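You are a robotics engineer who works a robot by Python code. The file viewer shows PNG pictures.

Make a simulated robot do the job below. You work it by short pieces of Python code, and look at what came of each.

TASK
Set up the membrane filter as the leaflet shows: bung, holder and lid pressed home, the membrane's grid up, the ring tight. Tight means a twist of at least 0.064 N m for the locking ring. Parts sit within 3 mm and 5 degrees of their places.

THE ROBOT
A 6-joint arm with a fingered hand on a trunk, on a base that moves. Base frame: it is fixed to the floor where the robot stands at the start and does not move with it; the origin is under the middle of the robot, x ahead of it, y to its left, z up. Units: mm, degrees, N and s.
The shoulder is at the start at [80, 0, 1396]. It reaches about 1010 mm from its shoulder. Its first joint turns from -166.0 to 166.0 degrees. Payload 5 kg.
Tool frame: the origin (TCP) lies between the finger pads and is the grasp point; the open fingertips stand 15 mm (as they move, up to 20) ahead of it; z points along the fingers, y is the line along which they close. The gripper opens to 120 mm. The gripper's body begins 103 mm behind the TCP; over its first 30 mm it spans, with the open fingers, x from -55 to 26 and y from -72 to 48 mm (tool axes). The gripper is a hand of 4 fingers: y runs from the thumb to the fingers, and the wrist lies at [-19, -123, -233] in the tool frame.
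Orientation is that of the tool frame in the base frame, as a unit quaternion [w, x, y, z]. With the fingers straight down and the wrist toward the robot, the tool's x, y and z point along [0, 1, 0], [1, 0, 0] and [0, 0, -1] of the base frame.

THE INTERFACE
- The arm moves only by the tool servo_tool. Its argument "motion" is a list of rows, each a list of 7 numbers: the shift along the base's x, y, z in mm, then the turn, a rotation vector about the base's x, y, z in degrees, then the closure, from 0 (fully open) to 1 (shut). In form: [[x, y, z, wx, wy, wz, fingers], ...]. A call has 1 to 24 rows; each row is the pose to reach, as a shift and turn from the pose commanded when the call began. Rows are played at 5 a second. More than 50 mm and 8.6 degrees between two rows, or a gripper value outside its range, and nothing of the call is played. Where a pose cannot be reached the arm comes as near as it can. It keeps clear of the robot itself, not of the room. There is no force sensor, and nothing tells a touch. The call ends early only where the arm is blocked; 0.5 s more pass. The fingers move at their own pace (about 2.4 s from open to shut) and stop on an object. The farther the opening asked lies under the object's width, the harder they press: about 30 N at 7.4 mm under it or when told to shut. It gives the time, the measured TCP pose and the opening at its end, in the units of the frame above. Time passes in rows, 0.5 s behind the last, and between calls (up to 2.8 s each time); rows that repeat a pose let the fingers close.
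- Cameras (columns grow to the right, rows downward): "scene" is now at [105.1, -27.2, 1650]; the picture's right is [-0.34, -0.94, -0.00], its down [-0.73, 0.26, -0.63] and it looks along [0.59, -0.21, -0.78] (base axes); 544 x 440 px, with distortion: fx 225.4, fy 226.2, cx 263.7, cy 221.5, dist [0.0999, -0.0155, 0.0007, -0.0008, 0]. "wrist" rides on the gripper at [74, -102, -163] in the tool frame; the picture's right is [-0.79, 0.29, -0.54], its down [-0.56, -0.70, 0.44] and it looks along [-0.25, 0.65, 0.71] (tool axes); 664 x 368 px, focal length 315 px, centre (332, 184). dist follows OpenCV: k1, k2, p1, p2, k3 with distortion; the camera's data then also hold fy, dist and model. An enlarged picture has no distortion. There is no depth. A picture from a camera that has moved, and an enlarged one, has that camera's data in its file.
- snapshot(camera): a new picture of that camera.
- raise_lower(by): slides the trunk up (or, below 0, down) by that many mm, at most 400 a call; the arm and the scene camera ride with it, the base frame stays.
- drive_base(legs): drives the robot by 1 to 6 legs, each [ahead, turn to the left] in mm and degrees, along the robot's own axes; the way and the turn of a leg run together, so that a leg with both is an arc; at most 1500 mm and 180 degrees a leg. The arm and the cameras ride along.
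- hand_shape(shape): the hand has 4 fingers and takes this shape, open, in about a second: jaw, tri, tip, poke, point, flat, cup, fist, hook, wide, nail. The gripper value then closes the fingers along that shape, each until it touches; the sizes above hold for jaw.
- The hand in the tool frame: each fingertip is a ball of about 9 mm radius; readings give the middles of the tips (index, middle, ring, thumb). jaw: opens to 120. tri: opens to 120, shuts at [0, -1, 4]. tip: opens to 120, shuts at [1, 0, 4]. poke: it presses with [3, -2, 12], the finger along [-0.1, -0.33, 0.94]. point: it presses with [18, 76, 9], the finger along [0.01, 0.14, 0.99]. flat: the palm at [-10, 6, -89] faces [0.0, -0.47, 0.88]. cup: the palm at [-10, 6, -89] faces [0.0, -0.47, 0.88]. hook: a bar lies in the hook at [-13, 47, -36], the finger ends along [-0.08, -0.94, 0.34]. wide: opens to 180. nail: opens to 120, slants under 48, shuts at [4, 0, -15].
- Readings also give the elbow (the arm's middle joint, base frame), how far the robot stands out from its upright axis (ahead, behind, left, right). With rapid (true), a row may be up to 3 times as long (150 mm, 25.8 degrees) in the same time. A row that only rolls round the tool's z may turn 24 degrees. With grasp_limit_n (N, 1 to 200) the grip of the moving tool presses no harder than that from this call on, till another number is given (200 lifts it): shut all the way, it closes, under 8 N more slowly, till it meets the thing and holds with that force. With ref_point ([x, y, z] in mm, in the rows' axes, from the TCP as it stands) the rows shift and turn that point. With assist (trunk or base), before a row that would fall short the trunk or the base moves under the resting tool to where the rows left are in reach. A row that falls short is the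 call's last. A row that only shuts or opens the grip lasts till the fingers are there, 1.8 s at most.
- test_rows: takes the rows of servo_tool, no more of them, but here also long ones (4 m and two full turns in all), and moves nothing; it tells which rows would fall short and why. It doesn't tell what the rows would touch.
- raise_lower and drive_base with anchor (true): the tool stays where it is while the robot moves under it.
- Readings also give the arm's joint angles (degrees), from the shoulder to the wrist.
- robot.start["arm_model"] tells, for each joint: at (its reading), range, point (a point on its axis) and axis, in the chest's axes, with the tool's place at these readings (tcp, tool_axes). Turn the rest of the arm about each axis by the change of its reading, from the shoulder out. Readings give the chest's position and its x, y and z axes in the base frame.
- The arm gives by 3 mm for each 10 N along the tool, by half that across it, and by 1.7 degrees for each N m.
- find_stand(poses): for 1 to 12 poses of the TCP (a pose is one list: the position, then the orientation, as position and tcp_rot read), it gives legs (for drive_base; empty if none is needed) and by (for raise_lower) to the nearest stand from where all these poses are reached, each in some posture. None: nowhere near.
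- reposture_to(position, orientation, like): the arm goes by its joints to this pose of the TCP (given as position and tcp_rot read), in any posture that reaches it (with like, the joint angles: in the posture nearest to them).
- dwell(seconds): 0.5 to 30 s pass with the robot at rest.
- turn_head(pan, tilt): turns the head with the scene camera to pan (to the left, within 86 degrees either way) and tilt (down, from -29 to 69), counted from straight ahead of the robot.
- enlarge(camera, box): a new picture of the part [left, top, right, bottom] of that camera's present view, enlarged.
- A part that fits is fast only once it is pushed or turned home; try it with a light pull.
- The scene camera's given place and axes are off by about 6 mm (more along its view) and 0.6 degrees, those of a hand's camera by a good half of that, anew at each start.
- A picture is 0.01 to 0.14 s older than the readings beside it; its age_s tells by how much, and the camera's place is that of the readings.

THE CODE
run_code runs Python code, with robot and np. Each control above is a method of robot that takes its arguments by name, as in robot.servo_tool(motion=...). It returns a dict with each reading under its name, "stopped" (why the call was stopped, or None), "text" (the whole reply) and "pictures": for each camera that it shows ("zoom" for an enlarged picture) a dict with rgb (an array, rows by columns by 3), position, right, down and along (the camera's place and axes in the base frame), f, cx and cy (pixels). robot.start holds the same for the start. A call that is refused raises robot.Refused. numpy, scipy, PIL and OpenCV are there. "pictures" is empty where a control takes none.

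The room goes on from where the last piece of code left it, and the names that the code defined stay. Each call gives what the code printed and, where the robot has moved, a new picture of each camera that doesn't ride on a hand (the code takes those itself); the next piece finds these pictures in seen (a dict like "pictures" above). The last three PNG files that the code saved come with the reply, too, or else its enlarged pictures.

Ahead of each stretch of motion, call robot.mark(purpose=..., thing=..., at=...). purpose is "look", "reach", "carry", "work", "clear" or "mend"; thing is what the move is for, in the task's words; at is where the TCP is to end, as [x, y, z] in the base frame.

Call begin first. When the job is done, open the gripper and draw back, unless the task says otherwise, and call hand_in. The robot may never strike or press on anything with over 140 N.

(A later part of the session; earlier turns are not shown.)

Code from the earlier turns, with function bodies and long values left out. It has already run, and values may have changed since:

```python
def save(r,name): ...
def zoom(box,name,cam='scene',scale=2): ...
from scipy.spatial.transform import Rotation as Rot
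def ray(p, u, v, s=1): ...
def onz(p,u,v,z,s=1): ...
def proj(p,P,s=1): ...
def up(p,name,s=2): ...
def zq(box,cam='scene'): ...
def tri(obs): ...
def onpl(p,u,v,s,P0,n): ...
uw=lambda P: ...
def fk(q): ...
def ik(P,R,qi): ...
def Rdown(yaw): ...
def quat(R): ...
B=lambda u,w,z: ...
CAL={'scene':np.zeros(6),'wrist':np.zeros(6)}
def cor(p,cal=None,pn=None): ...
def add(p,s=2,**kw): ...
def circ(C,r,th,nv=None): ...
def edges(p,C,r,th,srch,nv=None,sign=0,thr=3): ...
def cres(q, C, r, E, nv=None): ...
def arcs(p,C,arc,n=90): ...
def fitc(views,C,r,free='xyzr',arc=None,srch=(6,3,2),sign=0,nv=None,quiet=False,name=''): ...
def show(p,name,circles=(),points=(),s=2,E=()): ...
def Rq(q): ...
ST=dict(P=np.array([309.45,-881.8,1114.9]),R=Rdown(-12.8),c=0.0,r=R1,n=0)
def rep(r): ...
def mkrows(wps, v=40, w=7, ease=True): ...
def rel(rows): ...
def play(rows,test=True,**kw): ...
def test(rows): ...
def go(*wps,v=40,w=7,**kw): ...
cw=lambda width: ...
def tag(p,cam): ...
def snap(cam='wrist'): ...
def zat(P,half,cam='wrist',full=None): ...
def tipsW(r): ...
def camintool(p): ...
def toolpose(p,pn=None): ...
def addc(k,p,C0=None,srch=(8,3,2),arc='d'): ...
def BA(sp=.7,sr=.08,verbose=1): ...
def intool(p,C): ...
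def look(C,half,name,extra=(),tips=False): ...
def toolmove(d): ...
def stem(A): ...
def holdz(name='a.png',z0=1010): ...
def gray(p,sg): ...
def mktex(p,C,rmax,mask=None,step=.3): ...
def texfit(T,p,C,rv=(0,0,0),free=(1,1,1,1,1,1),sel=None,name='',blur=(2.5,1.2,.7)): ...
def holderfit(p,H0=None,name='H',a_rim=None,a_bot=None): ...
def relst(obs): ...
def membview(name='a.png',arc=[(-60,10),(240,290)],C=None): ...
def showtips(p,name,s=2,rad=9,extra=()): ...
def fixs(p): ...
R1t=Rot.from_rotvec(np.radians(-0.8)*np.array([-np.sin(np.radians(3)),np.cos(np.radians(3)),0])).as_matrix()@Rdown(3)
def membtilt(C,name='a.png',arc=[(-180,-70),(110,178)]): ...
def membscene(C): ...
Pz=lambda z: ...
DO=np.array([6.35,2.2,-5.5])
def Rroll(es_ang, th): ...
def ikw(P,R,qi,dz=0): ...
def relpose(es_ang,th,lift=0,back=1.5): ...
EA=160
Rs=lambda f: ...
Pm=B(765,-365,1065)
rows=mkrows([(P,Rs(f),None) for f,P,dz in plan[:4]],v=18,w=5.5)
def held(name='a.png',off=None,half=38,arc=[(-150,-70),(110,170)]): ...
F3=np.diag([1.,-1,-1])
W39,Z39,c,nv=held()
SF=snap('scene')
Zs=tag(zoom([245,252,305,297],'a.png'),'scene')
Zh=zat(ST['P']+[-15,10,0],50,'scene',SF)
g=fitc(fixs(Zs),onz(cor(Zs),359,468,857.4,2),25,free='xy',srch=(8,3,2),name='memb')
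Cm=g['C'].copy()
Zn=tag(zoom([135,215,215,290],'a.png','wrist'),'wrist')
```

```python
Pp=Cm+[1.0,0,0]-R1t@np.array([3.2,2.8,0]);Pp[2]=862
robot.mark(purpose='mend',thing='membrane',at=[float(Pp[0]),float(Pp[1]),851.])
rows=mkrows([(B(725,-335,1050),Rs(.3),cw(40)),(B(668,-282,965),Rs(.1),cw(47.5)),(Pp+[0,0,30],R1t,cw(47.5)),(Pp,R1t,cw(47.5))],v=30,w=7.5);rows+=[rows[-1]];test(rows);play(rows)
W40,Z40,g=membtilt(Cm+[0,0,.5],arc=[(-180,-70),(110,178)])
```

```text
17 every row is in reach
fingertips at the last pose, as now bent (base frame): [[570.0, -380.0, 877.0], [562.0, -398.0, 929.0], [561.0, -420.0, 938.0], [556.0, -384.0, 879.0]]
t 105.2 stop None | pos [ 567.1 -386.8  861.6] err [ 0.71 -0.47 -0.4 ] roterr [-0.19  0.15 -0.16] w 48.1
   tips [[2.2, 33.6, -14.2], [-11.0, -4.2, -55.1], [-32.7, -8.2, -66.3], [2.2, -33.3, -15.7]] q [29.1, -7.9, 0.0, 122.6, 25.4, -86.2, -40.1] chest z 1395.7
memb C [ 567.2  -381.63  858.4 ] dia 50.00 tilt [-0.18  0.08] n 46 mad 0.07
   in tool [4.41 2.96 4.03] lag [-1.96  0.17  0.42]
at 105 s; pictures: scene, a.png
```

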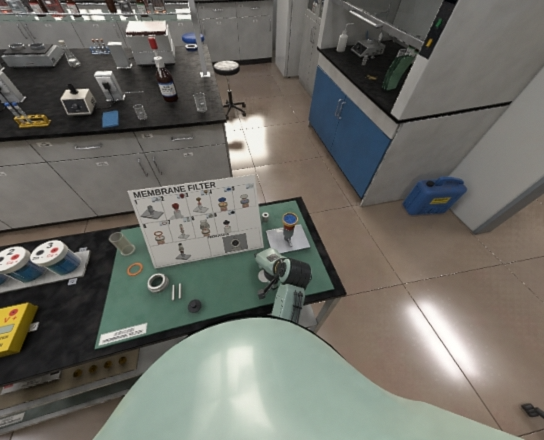

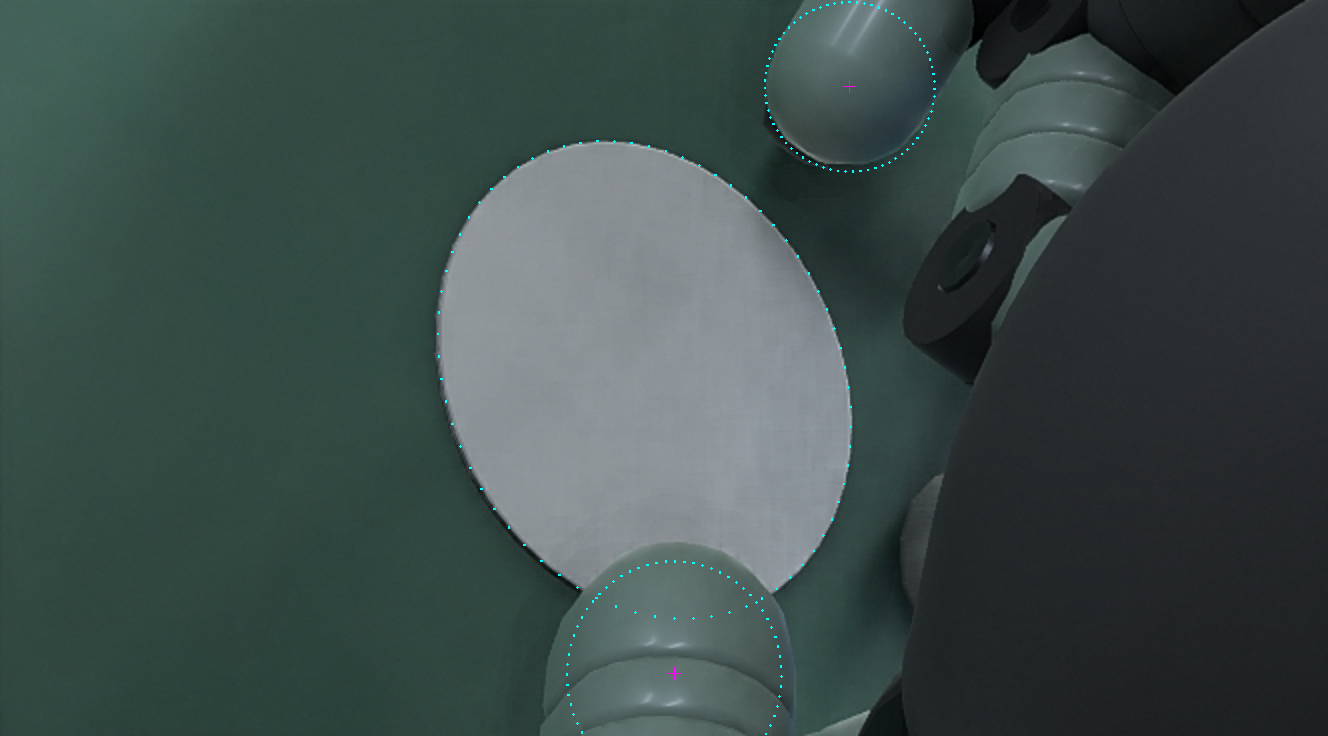

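```python
P1=toolmove([1.7,0.4,0]);Pz=lambda z:np.r_[P1[:2],z]
play([(Pz(z),ST['R'],ST['c']) for z in (858.5,855,852,849.3,849.3)]+[(Pz(849.3),ST['R'],cw(30))],grasp_limit_n=3)
W41,Z41,g=membtilt(Cm+[0,0,.5],arc=[(-150,-70),(110,170)])
P,R=toolpose(Z41);Zn=zat(P+R@[2.5,25,-6],13,full=W41);show(Zn,'b.png')
```

```text
t 107.0 stop None | pos [ 567.2 -384.2  851.5] err [0.5  0.41 2.2 ] roterr [ 0.23 -0.25 -0.08] w 42.9
   tips [[2.5, 30.2, -15.6], [-11.0, -4.2, -55.1], [-32.7, -8.2, -66.3], [2.7, -32.2, -16.6]] q [29.2, -8.5, 0.0, 121.1, 26.0, -84.5, -40.8] chest z 1395.7
memb C [ 565.74 -381.05  858.58] dia 50.00 tilt [-0.74  0.12] n 37 mad 0.09
   in tool [ 3.07  1.23 -5.93] lag [-1.91  0.45  3.32]
at 107 s; pictures: scene, a.png, b.png
```

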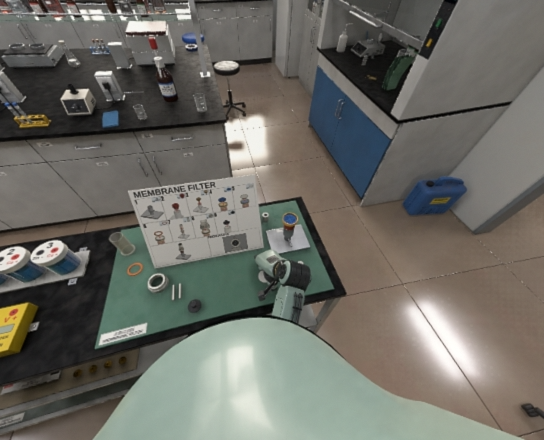

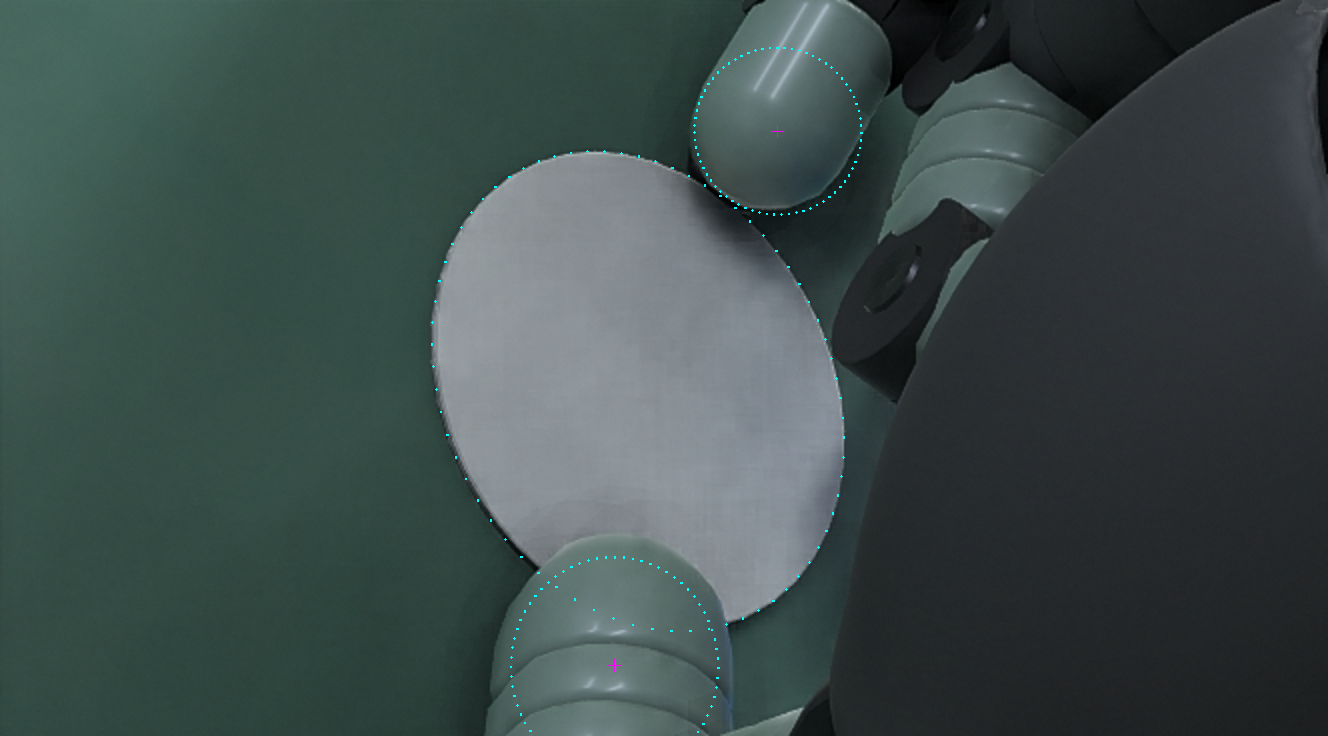

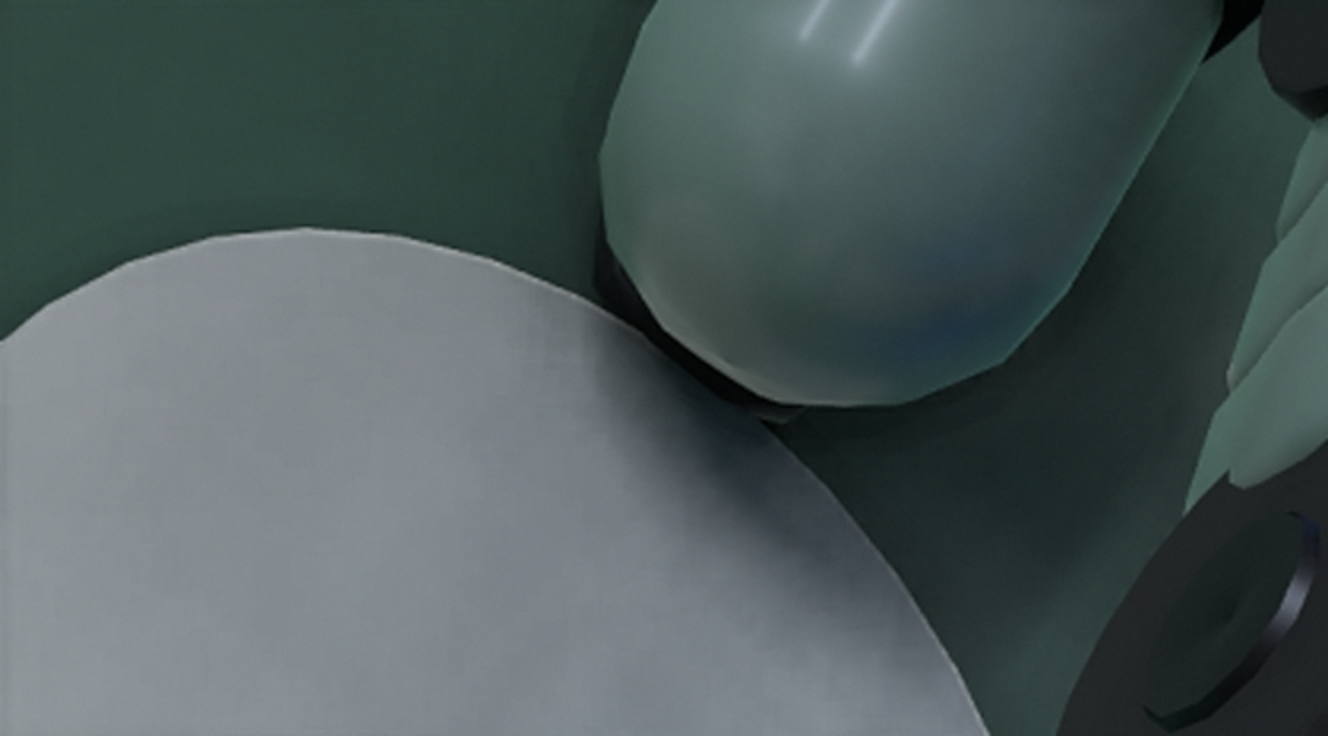

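```python
zs=[850,851.3,853,855.5,858.5,861.5,864,866,867,867.5]
play([(Pz(z),ST['R'],ST['c']) for z in zs])
DO=np.array([3.07,1.3,-5.5]);W42,Z42,c,nv=held()
```

```text
t 109.2 stop None | pos [ 566.5 -385.   867.4] err [-0.2  -0.39 -0.1 ] roterr [ 0.22 -0.09 -0.08] w 41.4
   tips [[2.5, 30.2, -15.6], [-11.3, -3.4, -62.5], [-32.7, -6.7, -72.3], [3.0, -31.6, -15.8]] q [29.3, -7.9, 0.0, 123.2, 25.9, -86.9, -39.7] chest z 1395.7
held at [ 3.18  1.42 -5.73] tilt [ 1.02 -0.33] lag [-2.58 -0.1  -1.07]
at 109 s; pictures: scene, a.png
```

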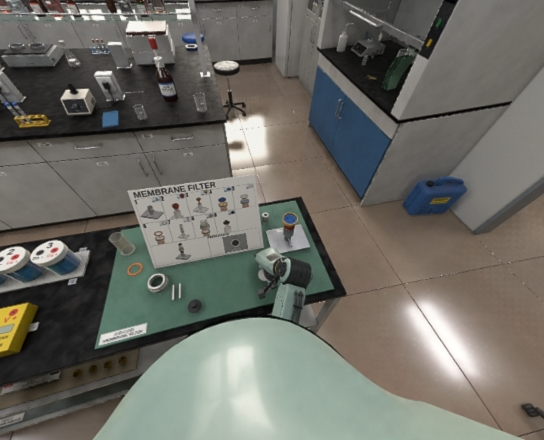

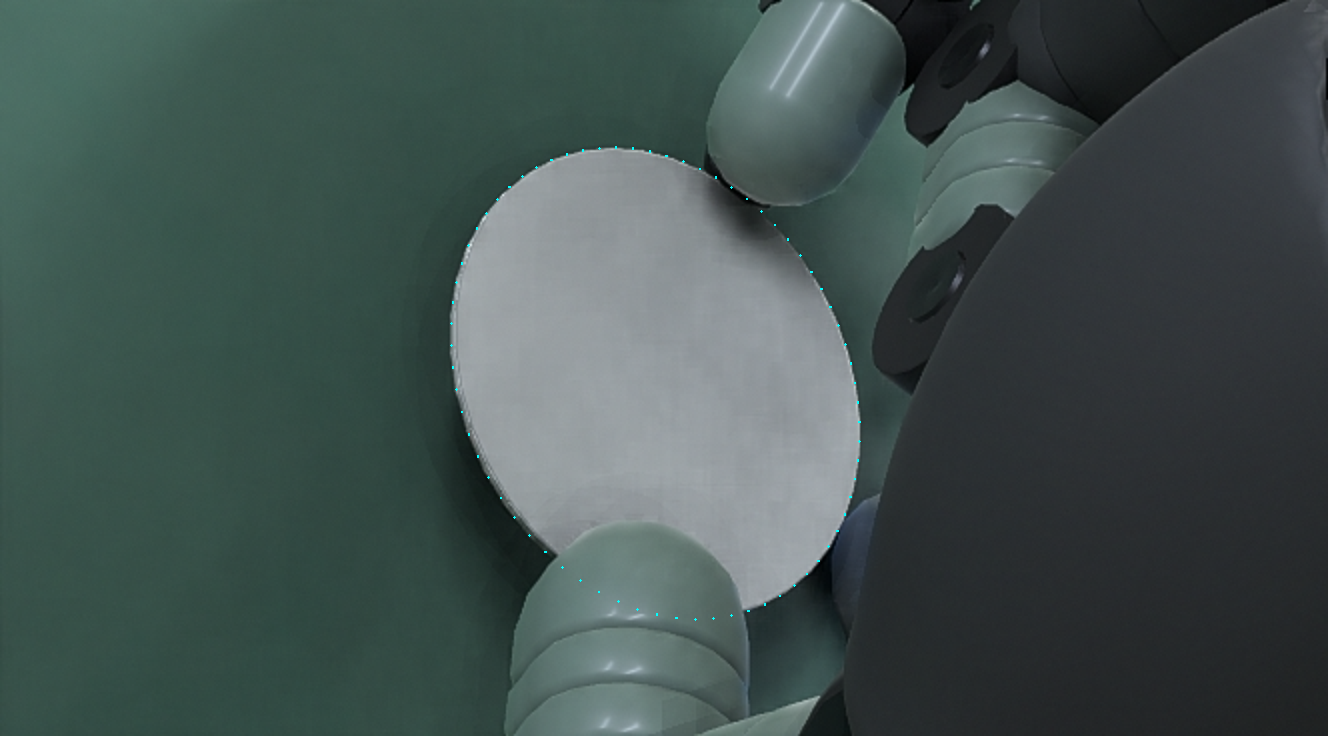

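```python
def smooth(Pa,Pb,n,Ra=None,Rb=None,c=None):
    Ra=ST['R'] if Ra is None else Ra;Rb=Ra if Rb is None else Rb;rv=Rot.from_matrix(Rb@Ra.T).as_rotvec();out=[]
    for i in range(1,n+1):
        s=.5-.5*np.cos(np.pi*i/n);out.append((Pa+s*(Pb-Pa),Rot.from_rotvec(s*rv).as_matrix()@Ra,ST['c'] if c is None else c))
    return out
Pa=ST['P'].copy();Pb=Pa+[3.4,-45.1,0];Pc=Pb.copy();Pc[2]=862.5
play(smooth(Pa,Pb,13)+smooth(Pb,Pc,5)+[(Pc,ST['R'],ST['c'])])
W43,Z43,c,nv=held(off=DO-[0,0,1.5])
P,R=toolpose(Z43);Zn=zat(P+R@[2.5,25,-6],13,full=W43);show(Zn,'b.png')
```

```text
t 113.1 stop None | pos [ 568.  -429.   865.3] err [-2.1   0.71  2.8 ] roterr [ 0.07 -0.25 -0.08] w 42.0
   tips [[2.5, 30.2, -15.6], [-11.3, -3.4, -62.5], [-32.7, -6.7, -72.3], [3.0, -31.6, -15.8]] q [34.5, -3.3, 0.0, 118.1, 28.3, -88.6, -44.2] chest z 1395.8
held at [ 3.33  1.51 -6.42] tilt [ 0.19 -0.32] lag [-1.51 -0.09  2.67]
at 113 s; pictures: scene, a.png, b.png
```

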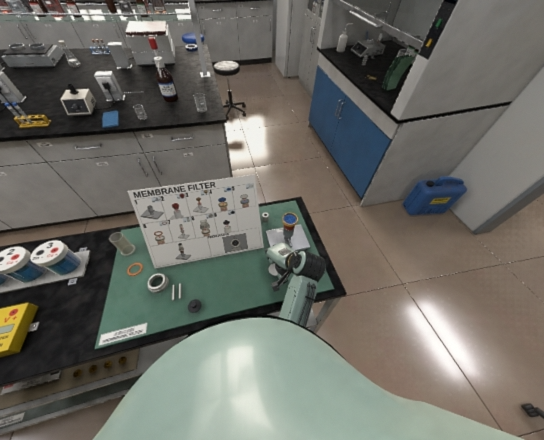

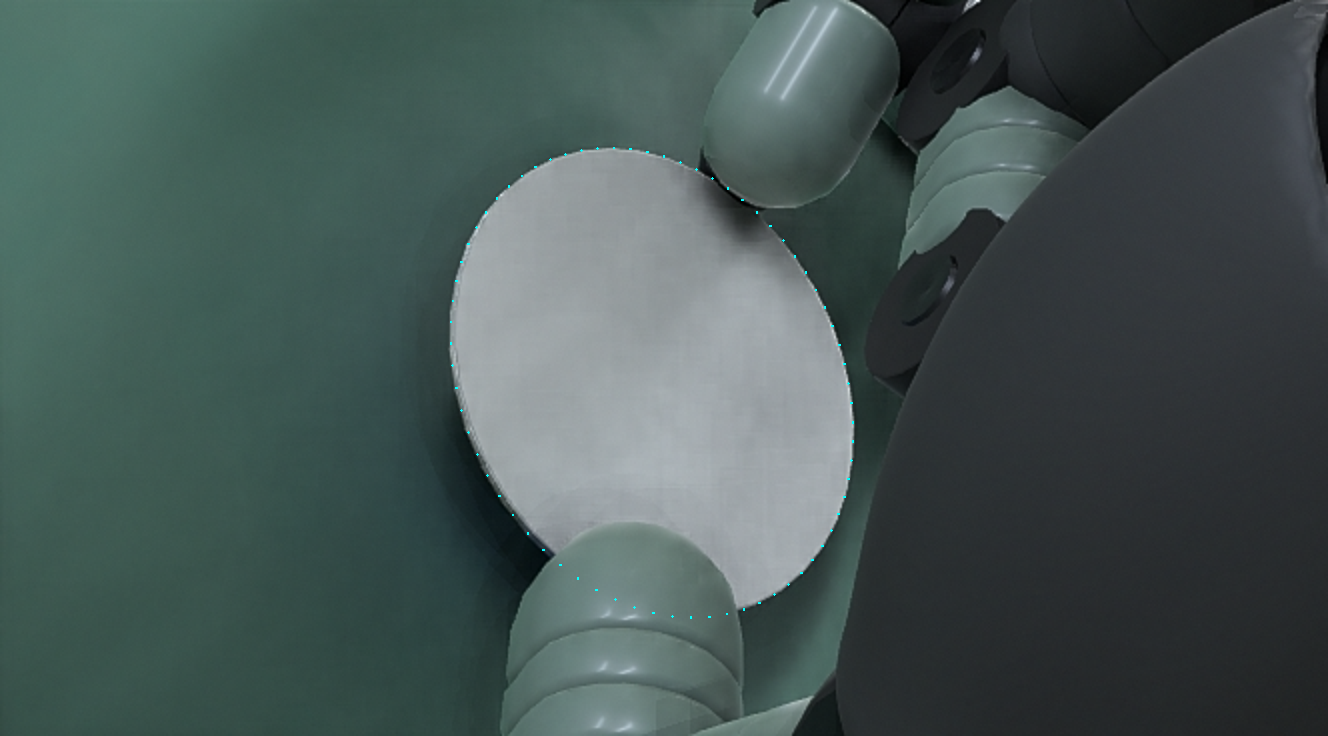

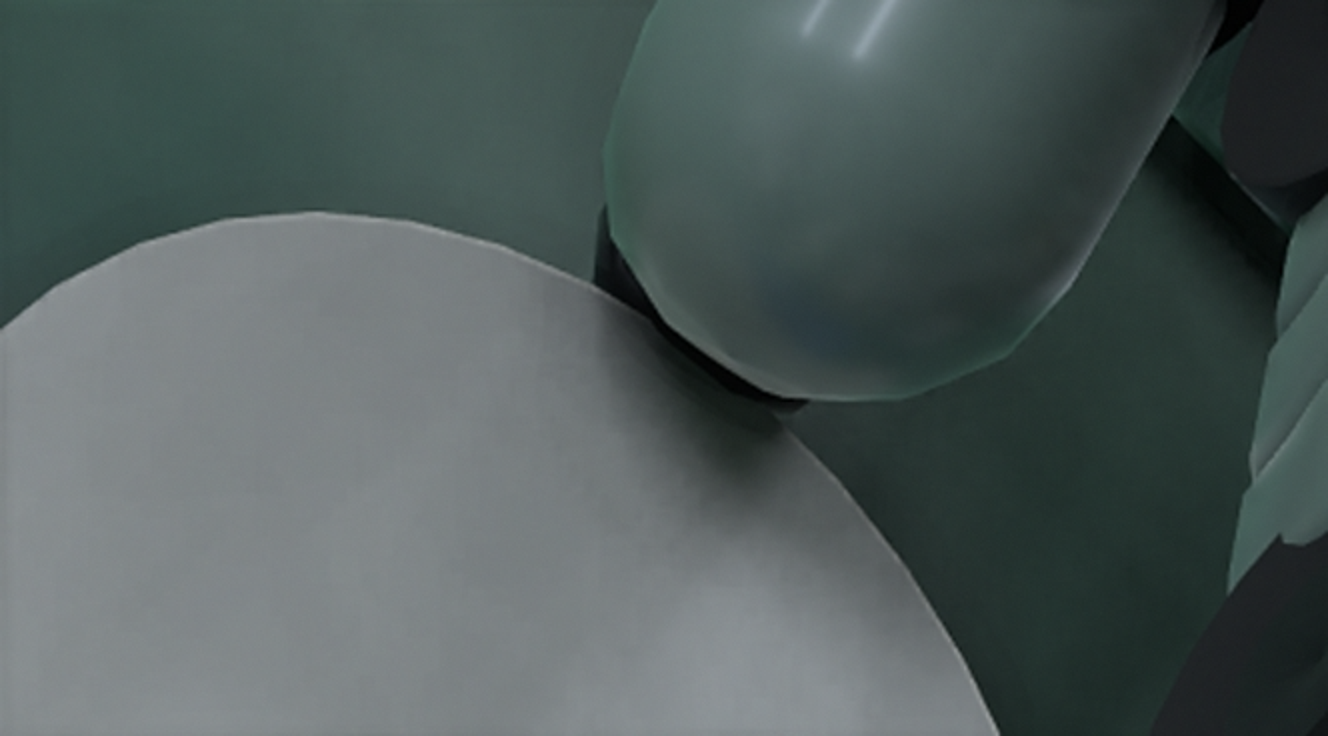

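```python
P1=ST['P']+[0,0,0.3]
play([(P1,ST['R'],ST['c'])]*4,grasp_limit_n=1)
W44,Z44,c,nv=held(off=DO-[0,0,2])
P,R=toolpose(Z44);Zn=zat(P+R@[2.5,25,-6],13,full=W44);show(Zn,'b.png')
```

```text
t 114.2 stop None | pos [ 568.4 -429.1  863. ] err [-1.7   0.61  0.2 ] roterr [0.22 0.08 0.  ] w 40.5
   tips [[3.0, 29.0, -14.7], [-10.6, -4.6, -58.2], [-33.1, -8.8, -68.8], [3.0, -31.6, -15.8]] q [34.5, -3.3, 0.0, 118.0, 28.3, -88.6, -44.2] chest z 1395.7
held at [ 3.26  0.62 -7.15] tilt [0.41 0.18] lag [-1.31 -0.15 -0.13]
at 114 s; pictures: scene, a.png, b.png
```

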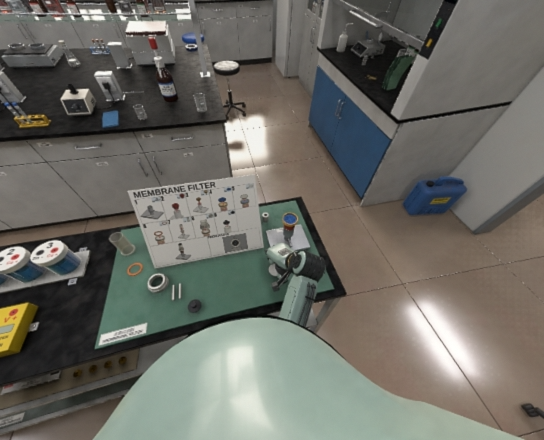

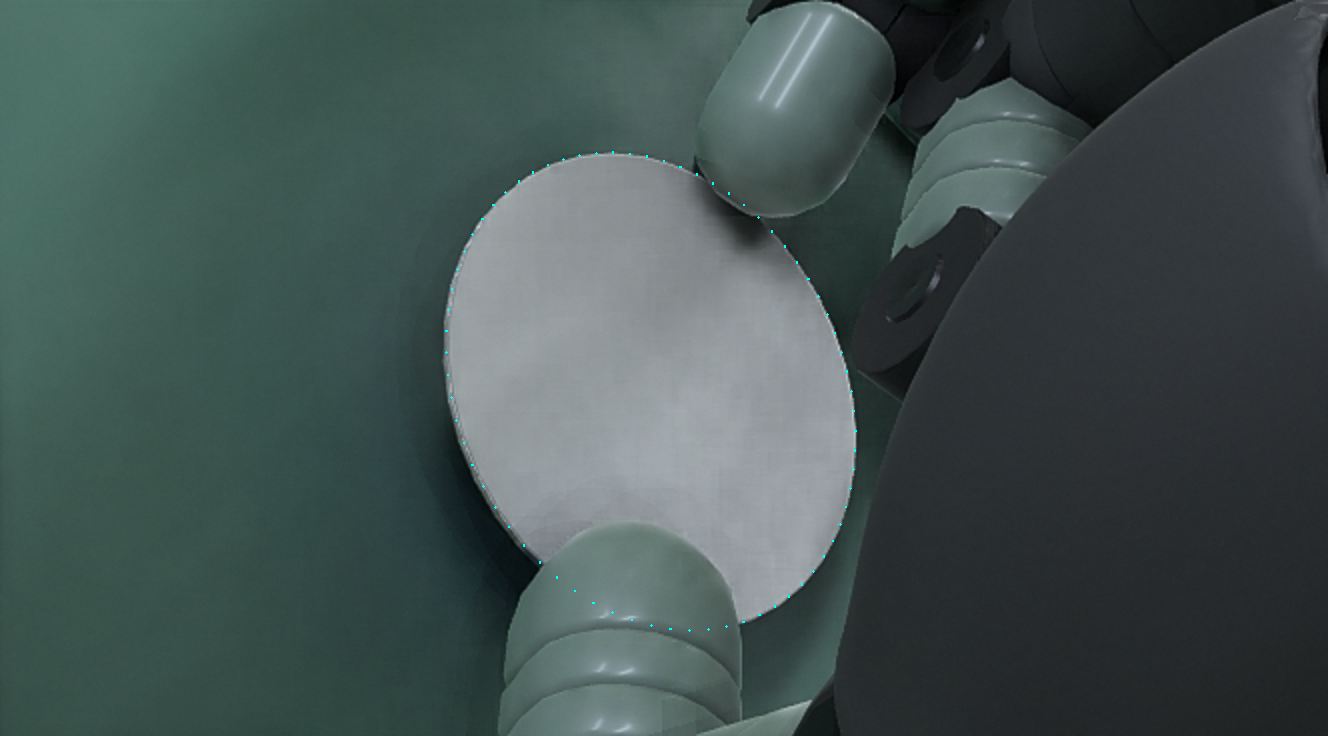

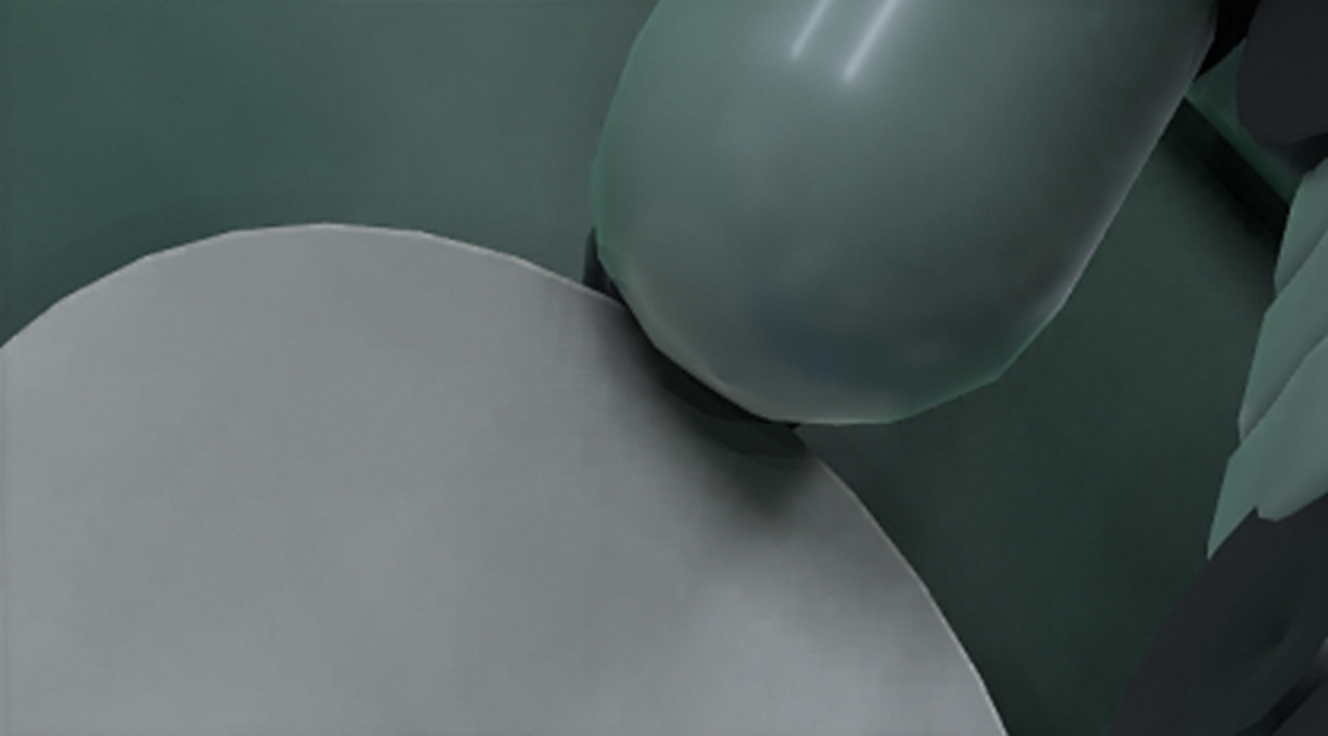

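```python
play([(ST['P'],ST['R'],ST['c'])]*4,grasp_limit_n=4)
W45,Z45,c,nv=held(off=c+[0,0,.45])
P,R=toolpose(Z45);Zn=zat(P+R@[2.5,25,-6],13,full=W45);show(Zn,'b.png')
```

```text
t 115.1 stop None | pos [ 568.4 -429.2  862.8] err [-1.7   0.51  0.  ] roterr [ 0.22 -0.09 -0.08] w 40.5
   tips [[3.0, 29.0, -14.7], [-10.1, -4.0, -62.9], [-32.9, -7.4, -72.4], [3.6, -29.4, -16.0]] q [34.5, -3.3, 0.0, 118.0, 28.3, -88.5, -44.2] chest z 1395.7
held at [ 3.24  0.88 -7.26] tilt [0.26 0.29] lag [-1.3  -0.19 -0.31]
at 115 s; pictures: scene, a.png, b.png
```

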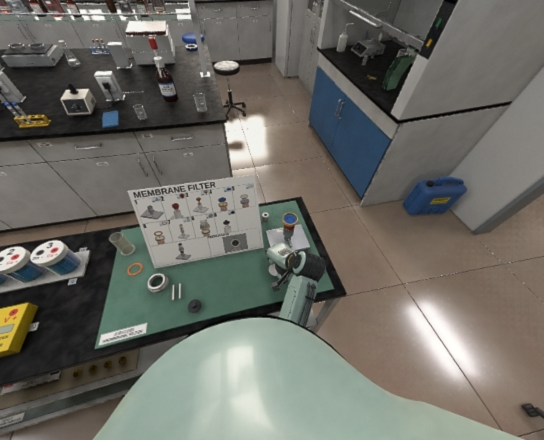

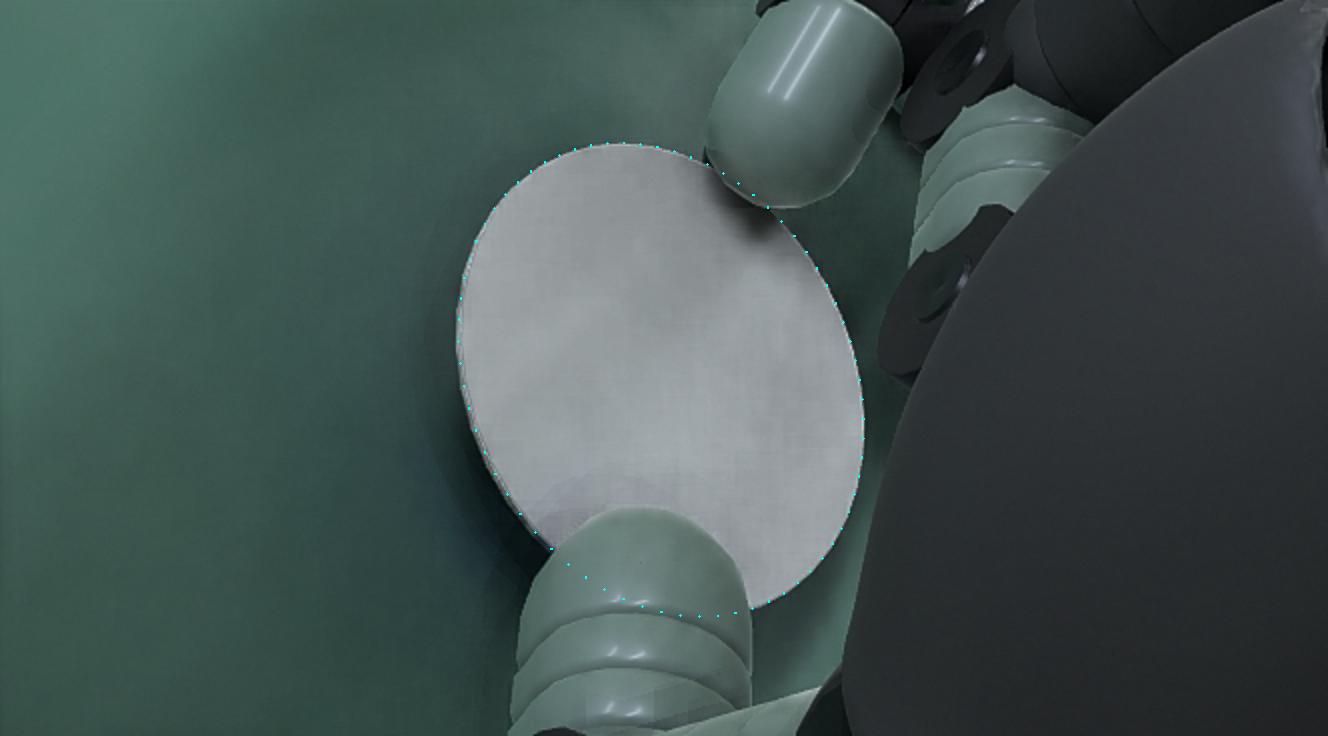

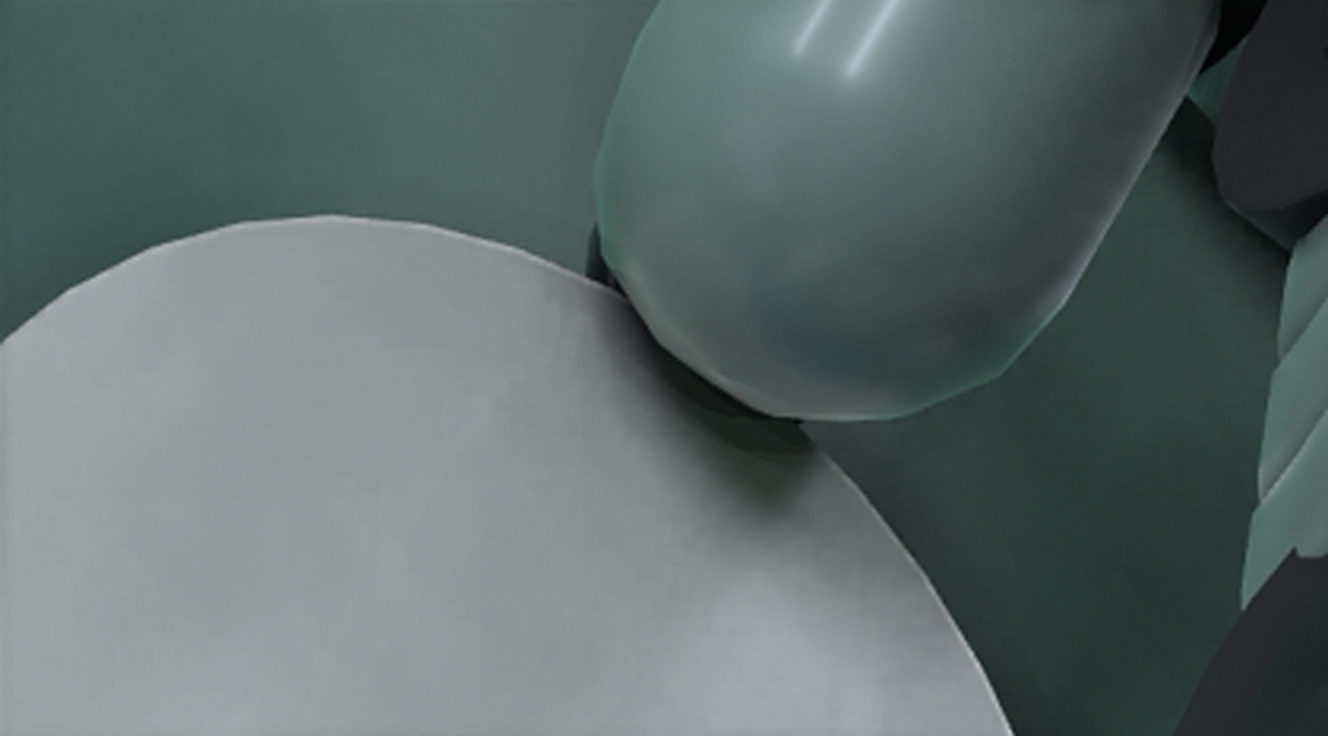

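```python
Pa=ST['P'].copy();Pb=Pa+[0,0,14]
play(smooth(Pa,Pb,6)+[(Pb,ST['R'],ST['c'])])
W46,Z46,c,nv=held(off=c+[0,0,.45])
```

```text
t 116.6 stop None | pos [ 569.7 -429.5  876.4] err [-0.4   0.21 -0.4 ] roterr [ 0.22 -0.09 -0.08] w 40.3
   tips [[3.0, 29.0, -14.7], [-10.9, -2.6, -63.8], [-33.0, -7.9, -73.9], [3.6, -29.4, -16.0]] q [34.5, -2.6, 0.0, 119.7, 28.3, -90.6, -43.1] chest z 1395.7
held at [ 3.27  0.72 -7.21] tilt [-0.21  0.67] lag [-0.44  0.81  1.11]
at 117 s; pictures: scene, a.png
```

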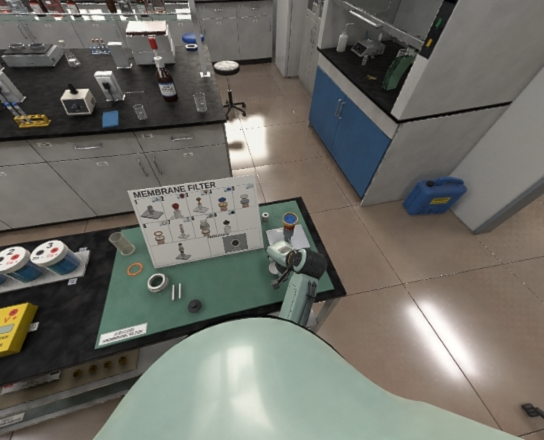

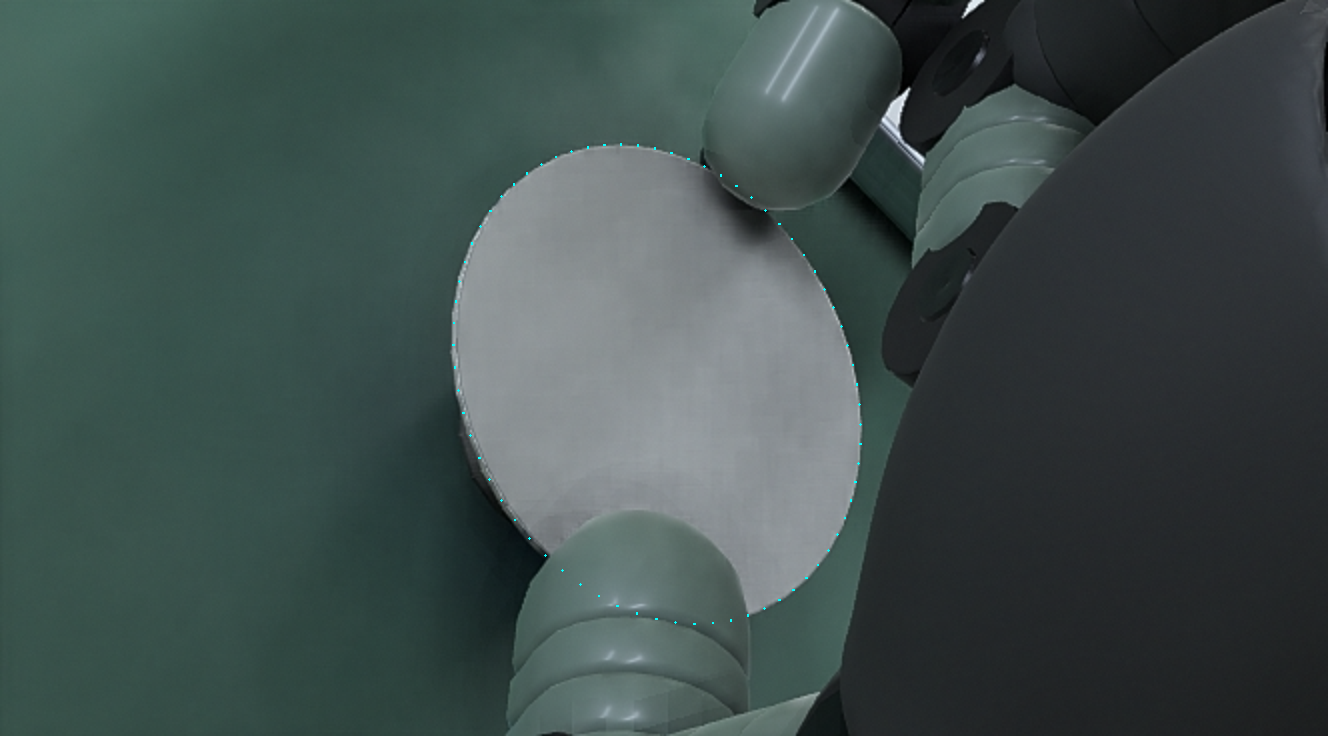

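```python
DO=c+[0,0,.45]
Pf,Rf=relpose(EA,111);R0_=ST['R'].copy();rv=Rot.from_matrix(Rf@R0_.T).as_rotvec();Rs=lambda f:Rot.from_rotvec(f*rv).as_matrix()@R0_
rows=smooth(ST['P'].copy(),B(680,-295,985),16,ST['R'],Rs(.12));test(rows);play(rows)
W47,Z47,c,nv=held()
```

```text
16 every row is in reach
fingertips at the last pose, as now bent (base frame): [[629.0, -420.0, 1003.0], [591.0, -429.0, 1050.0], [588.0, -450.0, 1062.0], [571.0, -429.0, 996.0]]
t 120.0 stop None | pos [ 603.1 -429.8  984.7] err [-0.59  0.29 -0.3 ] roterr [-0.12 -0.03 -0.12] w 40.3
   tips [[3.0, 29.0, -14.7], [-10.9, -2.6, -63.8], [-33.0, -7.9, -73.9], [3.6, -29.4, -16.0]] q [30.1, 1.4, 0.0, 132.5, 26.8, -94.1, -43.5] chest z 1395.7
held at [ 2.86  1.48 -6.79] tilt [-0.88 -1.1 ] lag [-1.02  0.74  0.21]
at 120 s; pictures: scene, a.png
```

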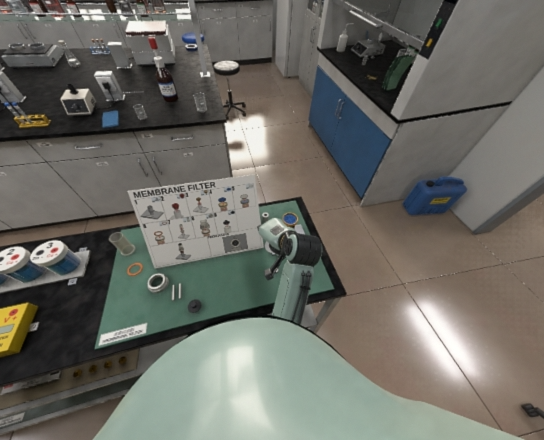

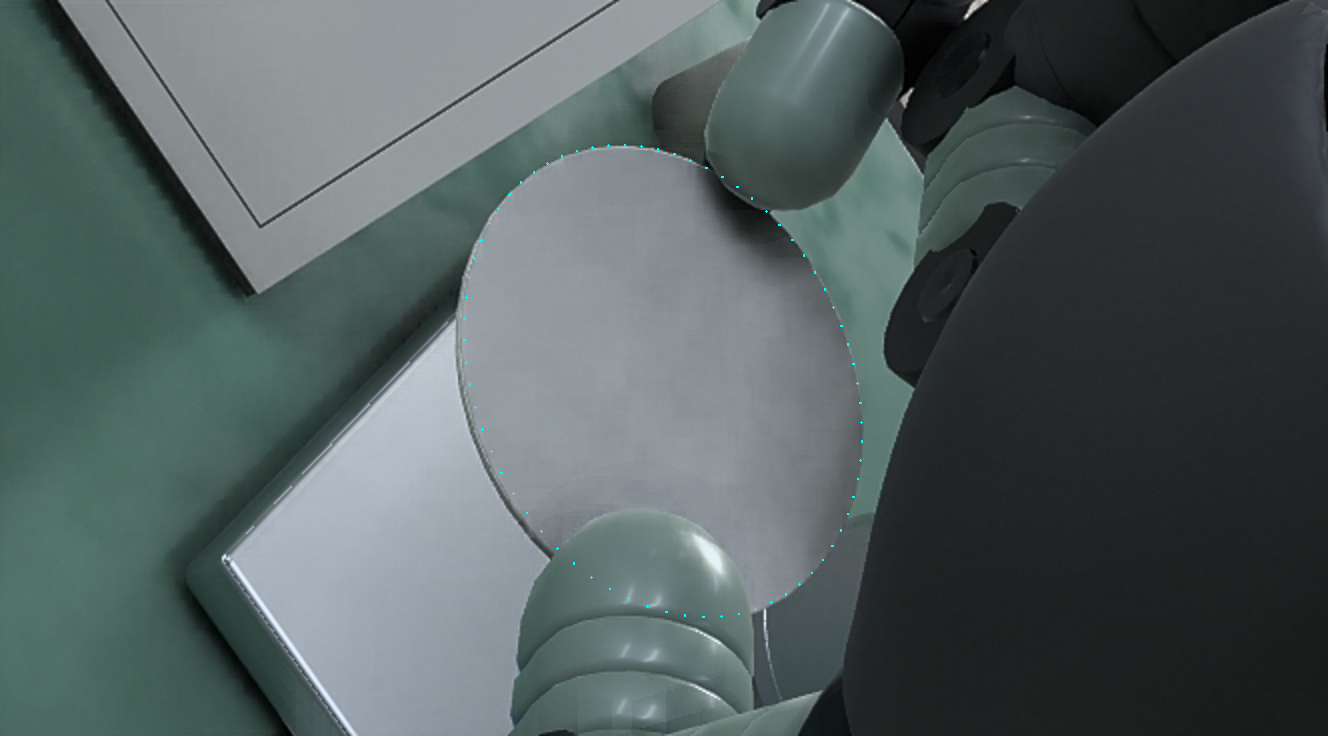

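```python
from scipy.interpolate import CubicSpline
def spl(wps,n,knots=None,c=None):
    # wps: (P,R) after the present pose; eased spline through them
    Ps=[ST['P']]+[np.array(w[0],float) for w in wps];Rv=[np.zeros(3)]+[Rot.from_matrix((Rdown(w[1]) if np.isscalar(w[1]) else w[1])@ST['R'].T).as_rotvec() for w in wps]
    if knots is None:
        L=[max(np.linalg.norm(Ps[i+1]-Ps[i])/40,np.degrees(np.linalg.norm(Rv[i+1]-Rv[i]))/8) for i in range(len(wps))];knots=np.r_[0,np.cumsum(L)]/sum(L)
    from scipy.interpolate import PchipInterpolator as PI
    f=PI(knots,np.c_[Ps,Rv]);out=[]
    for i in range(1,n+1):
        s=.5-.5*np.cos(np.pi*i/n);x=f(s);cc=ST['c'] if c is None else (c(s) if callable(c) else c);out.append((x[:3],Rot.from_rotvec(x[3:]).as_matrix()@ST['R'],cc))
    return out
rows=spl([(B(728,-335,1050),Rs(.32)),(Pm,Rs(.7))],24);test(rows);play(rows)
W48,Z48,c,nv=held()
```

```text
24 every row is in reach
fingertips at the last pose, as now bent (base frame): [[677.0, -485.0, 1072.0], [617.0, -486.0, 1086.0], [607.0, -491.0, 1107.0], [641.0, -530.0, 1057.0]]
t 125.1 stop None | pos [ 672.4 -515.7 1064.5] err [ 0.14  0.55 -0.5 ] roterr [ 0.22 -0.07 -0.21] w 39.9
   tips [[3.0, 29.0, -14.7], [-10.9, -2.6, -63.8], [-33.0, -7.9, -73.9], [2.3, -30.1, -16.1]] q [41.7, -3.2, 0.0, 117.6, 74.9, -58.1, -133.2] chest z 1395.7
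held at [ 2.64  1.94 -6.38] tilt [-0.14 -1.35] lag [-1.1  -1.01 -0.76]
at 125 s; pictures: scene, a.png
```

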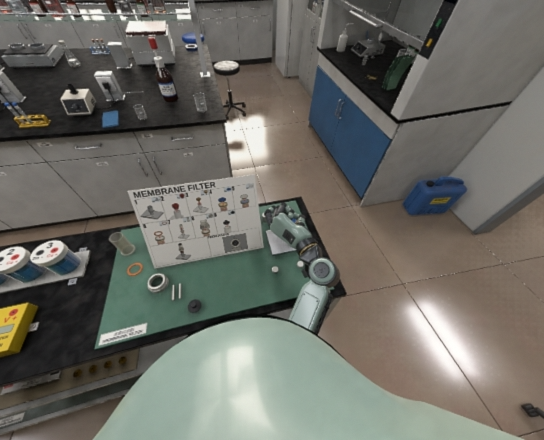

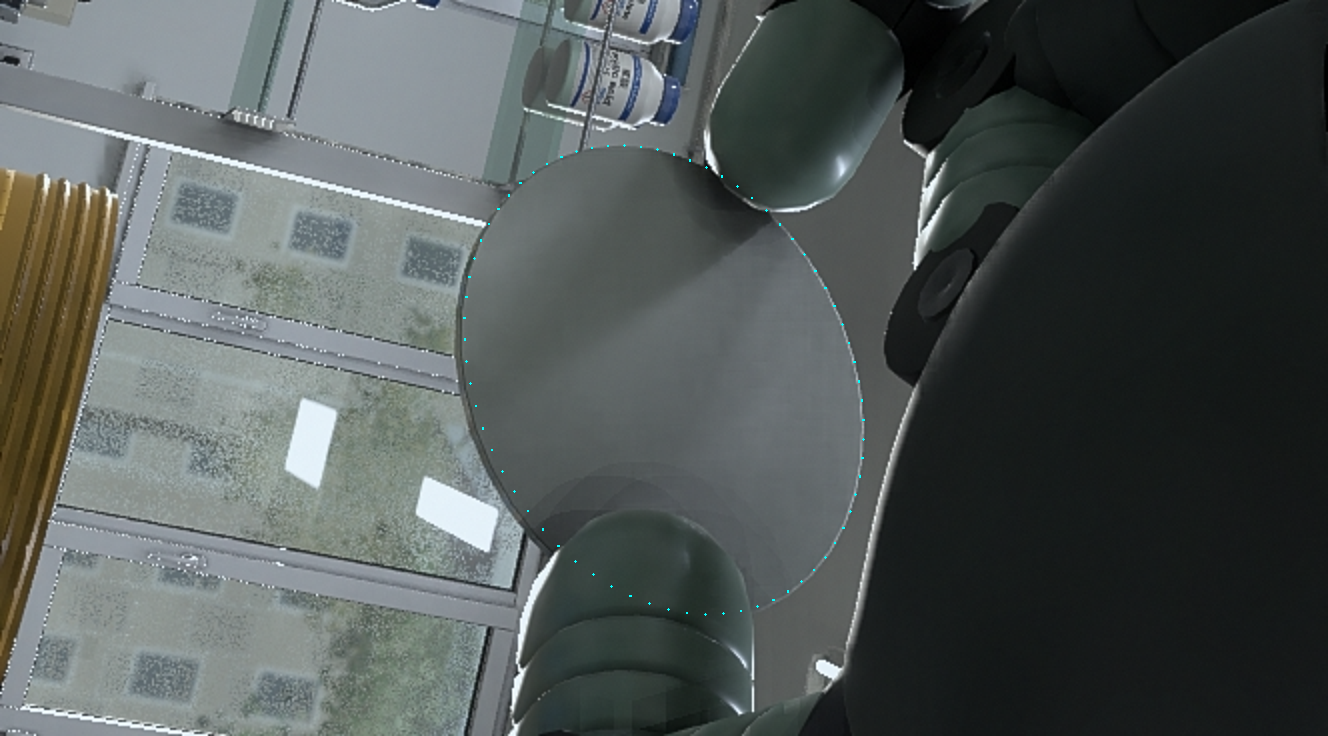

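```python
r=robot.raise_lower(by=-165,anchor=True);rep(r)
W49,Z49,c,nv=held()
rows=spl([(B(775,-378,1060),Rs(.85)),(Pf+[0,0,16],Rf)],16);test(rows)
```

```text
t 128.1 stop None | pos [ 670.6 -515.8 1064.4] err [-1.66  0.45 -0.6 ] roterr [ 0.29 -0.09 -0.29] w 39.9
   tips [[3.0, 29.0, -14.7], [-10.9, -2.6, -63.8], [-33.0, -7.9, -73.9], [2.3, -30.1, -16.1]] q [41.8, 10.4, 0.0, 133.8, 61.0, -69.7, -102.3] chest z 1232.1
held at [ 2.97  1.34 -6.78] tilt [ 0.11 -0.65] lag [-1.85  0.99  0.64]
16 every row is in reach
fingertips at the last pose, as now bent (base frame): [[689.0, -511.0, 1034.0], [629.0, -523.0, 1029.0], [612.0, -522.0, 1046.0], [667.0, -566.0, 1034.0]]
at 128 s; pictures: scene, a.png
```

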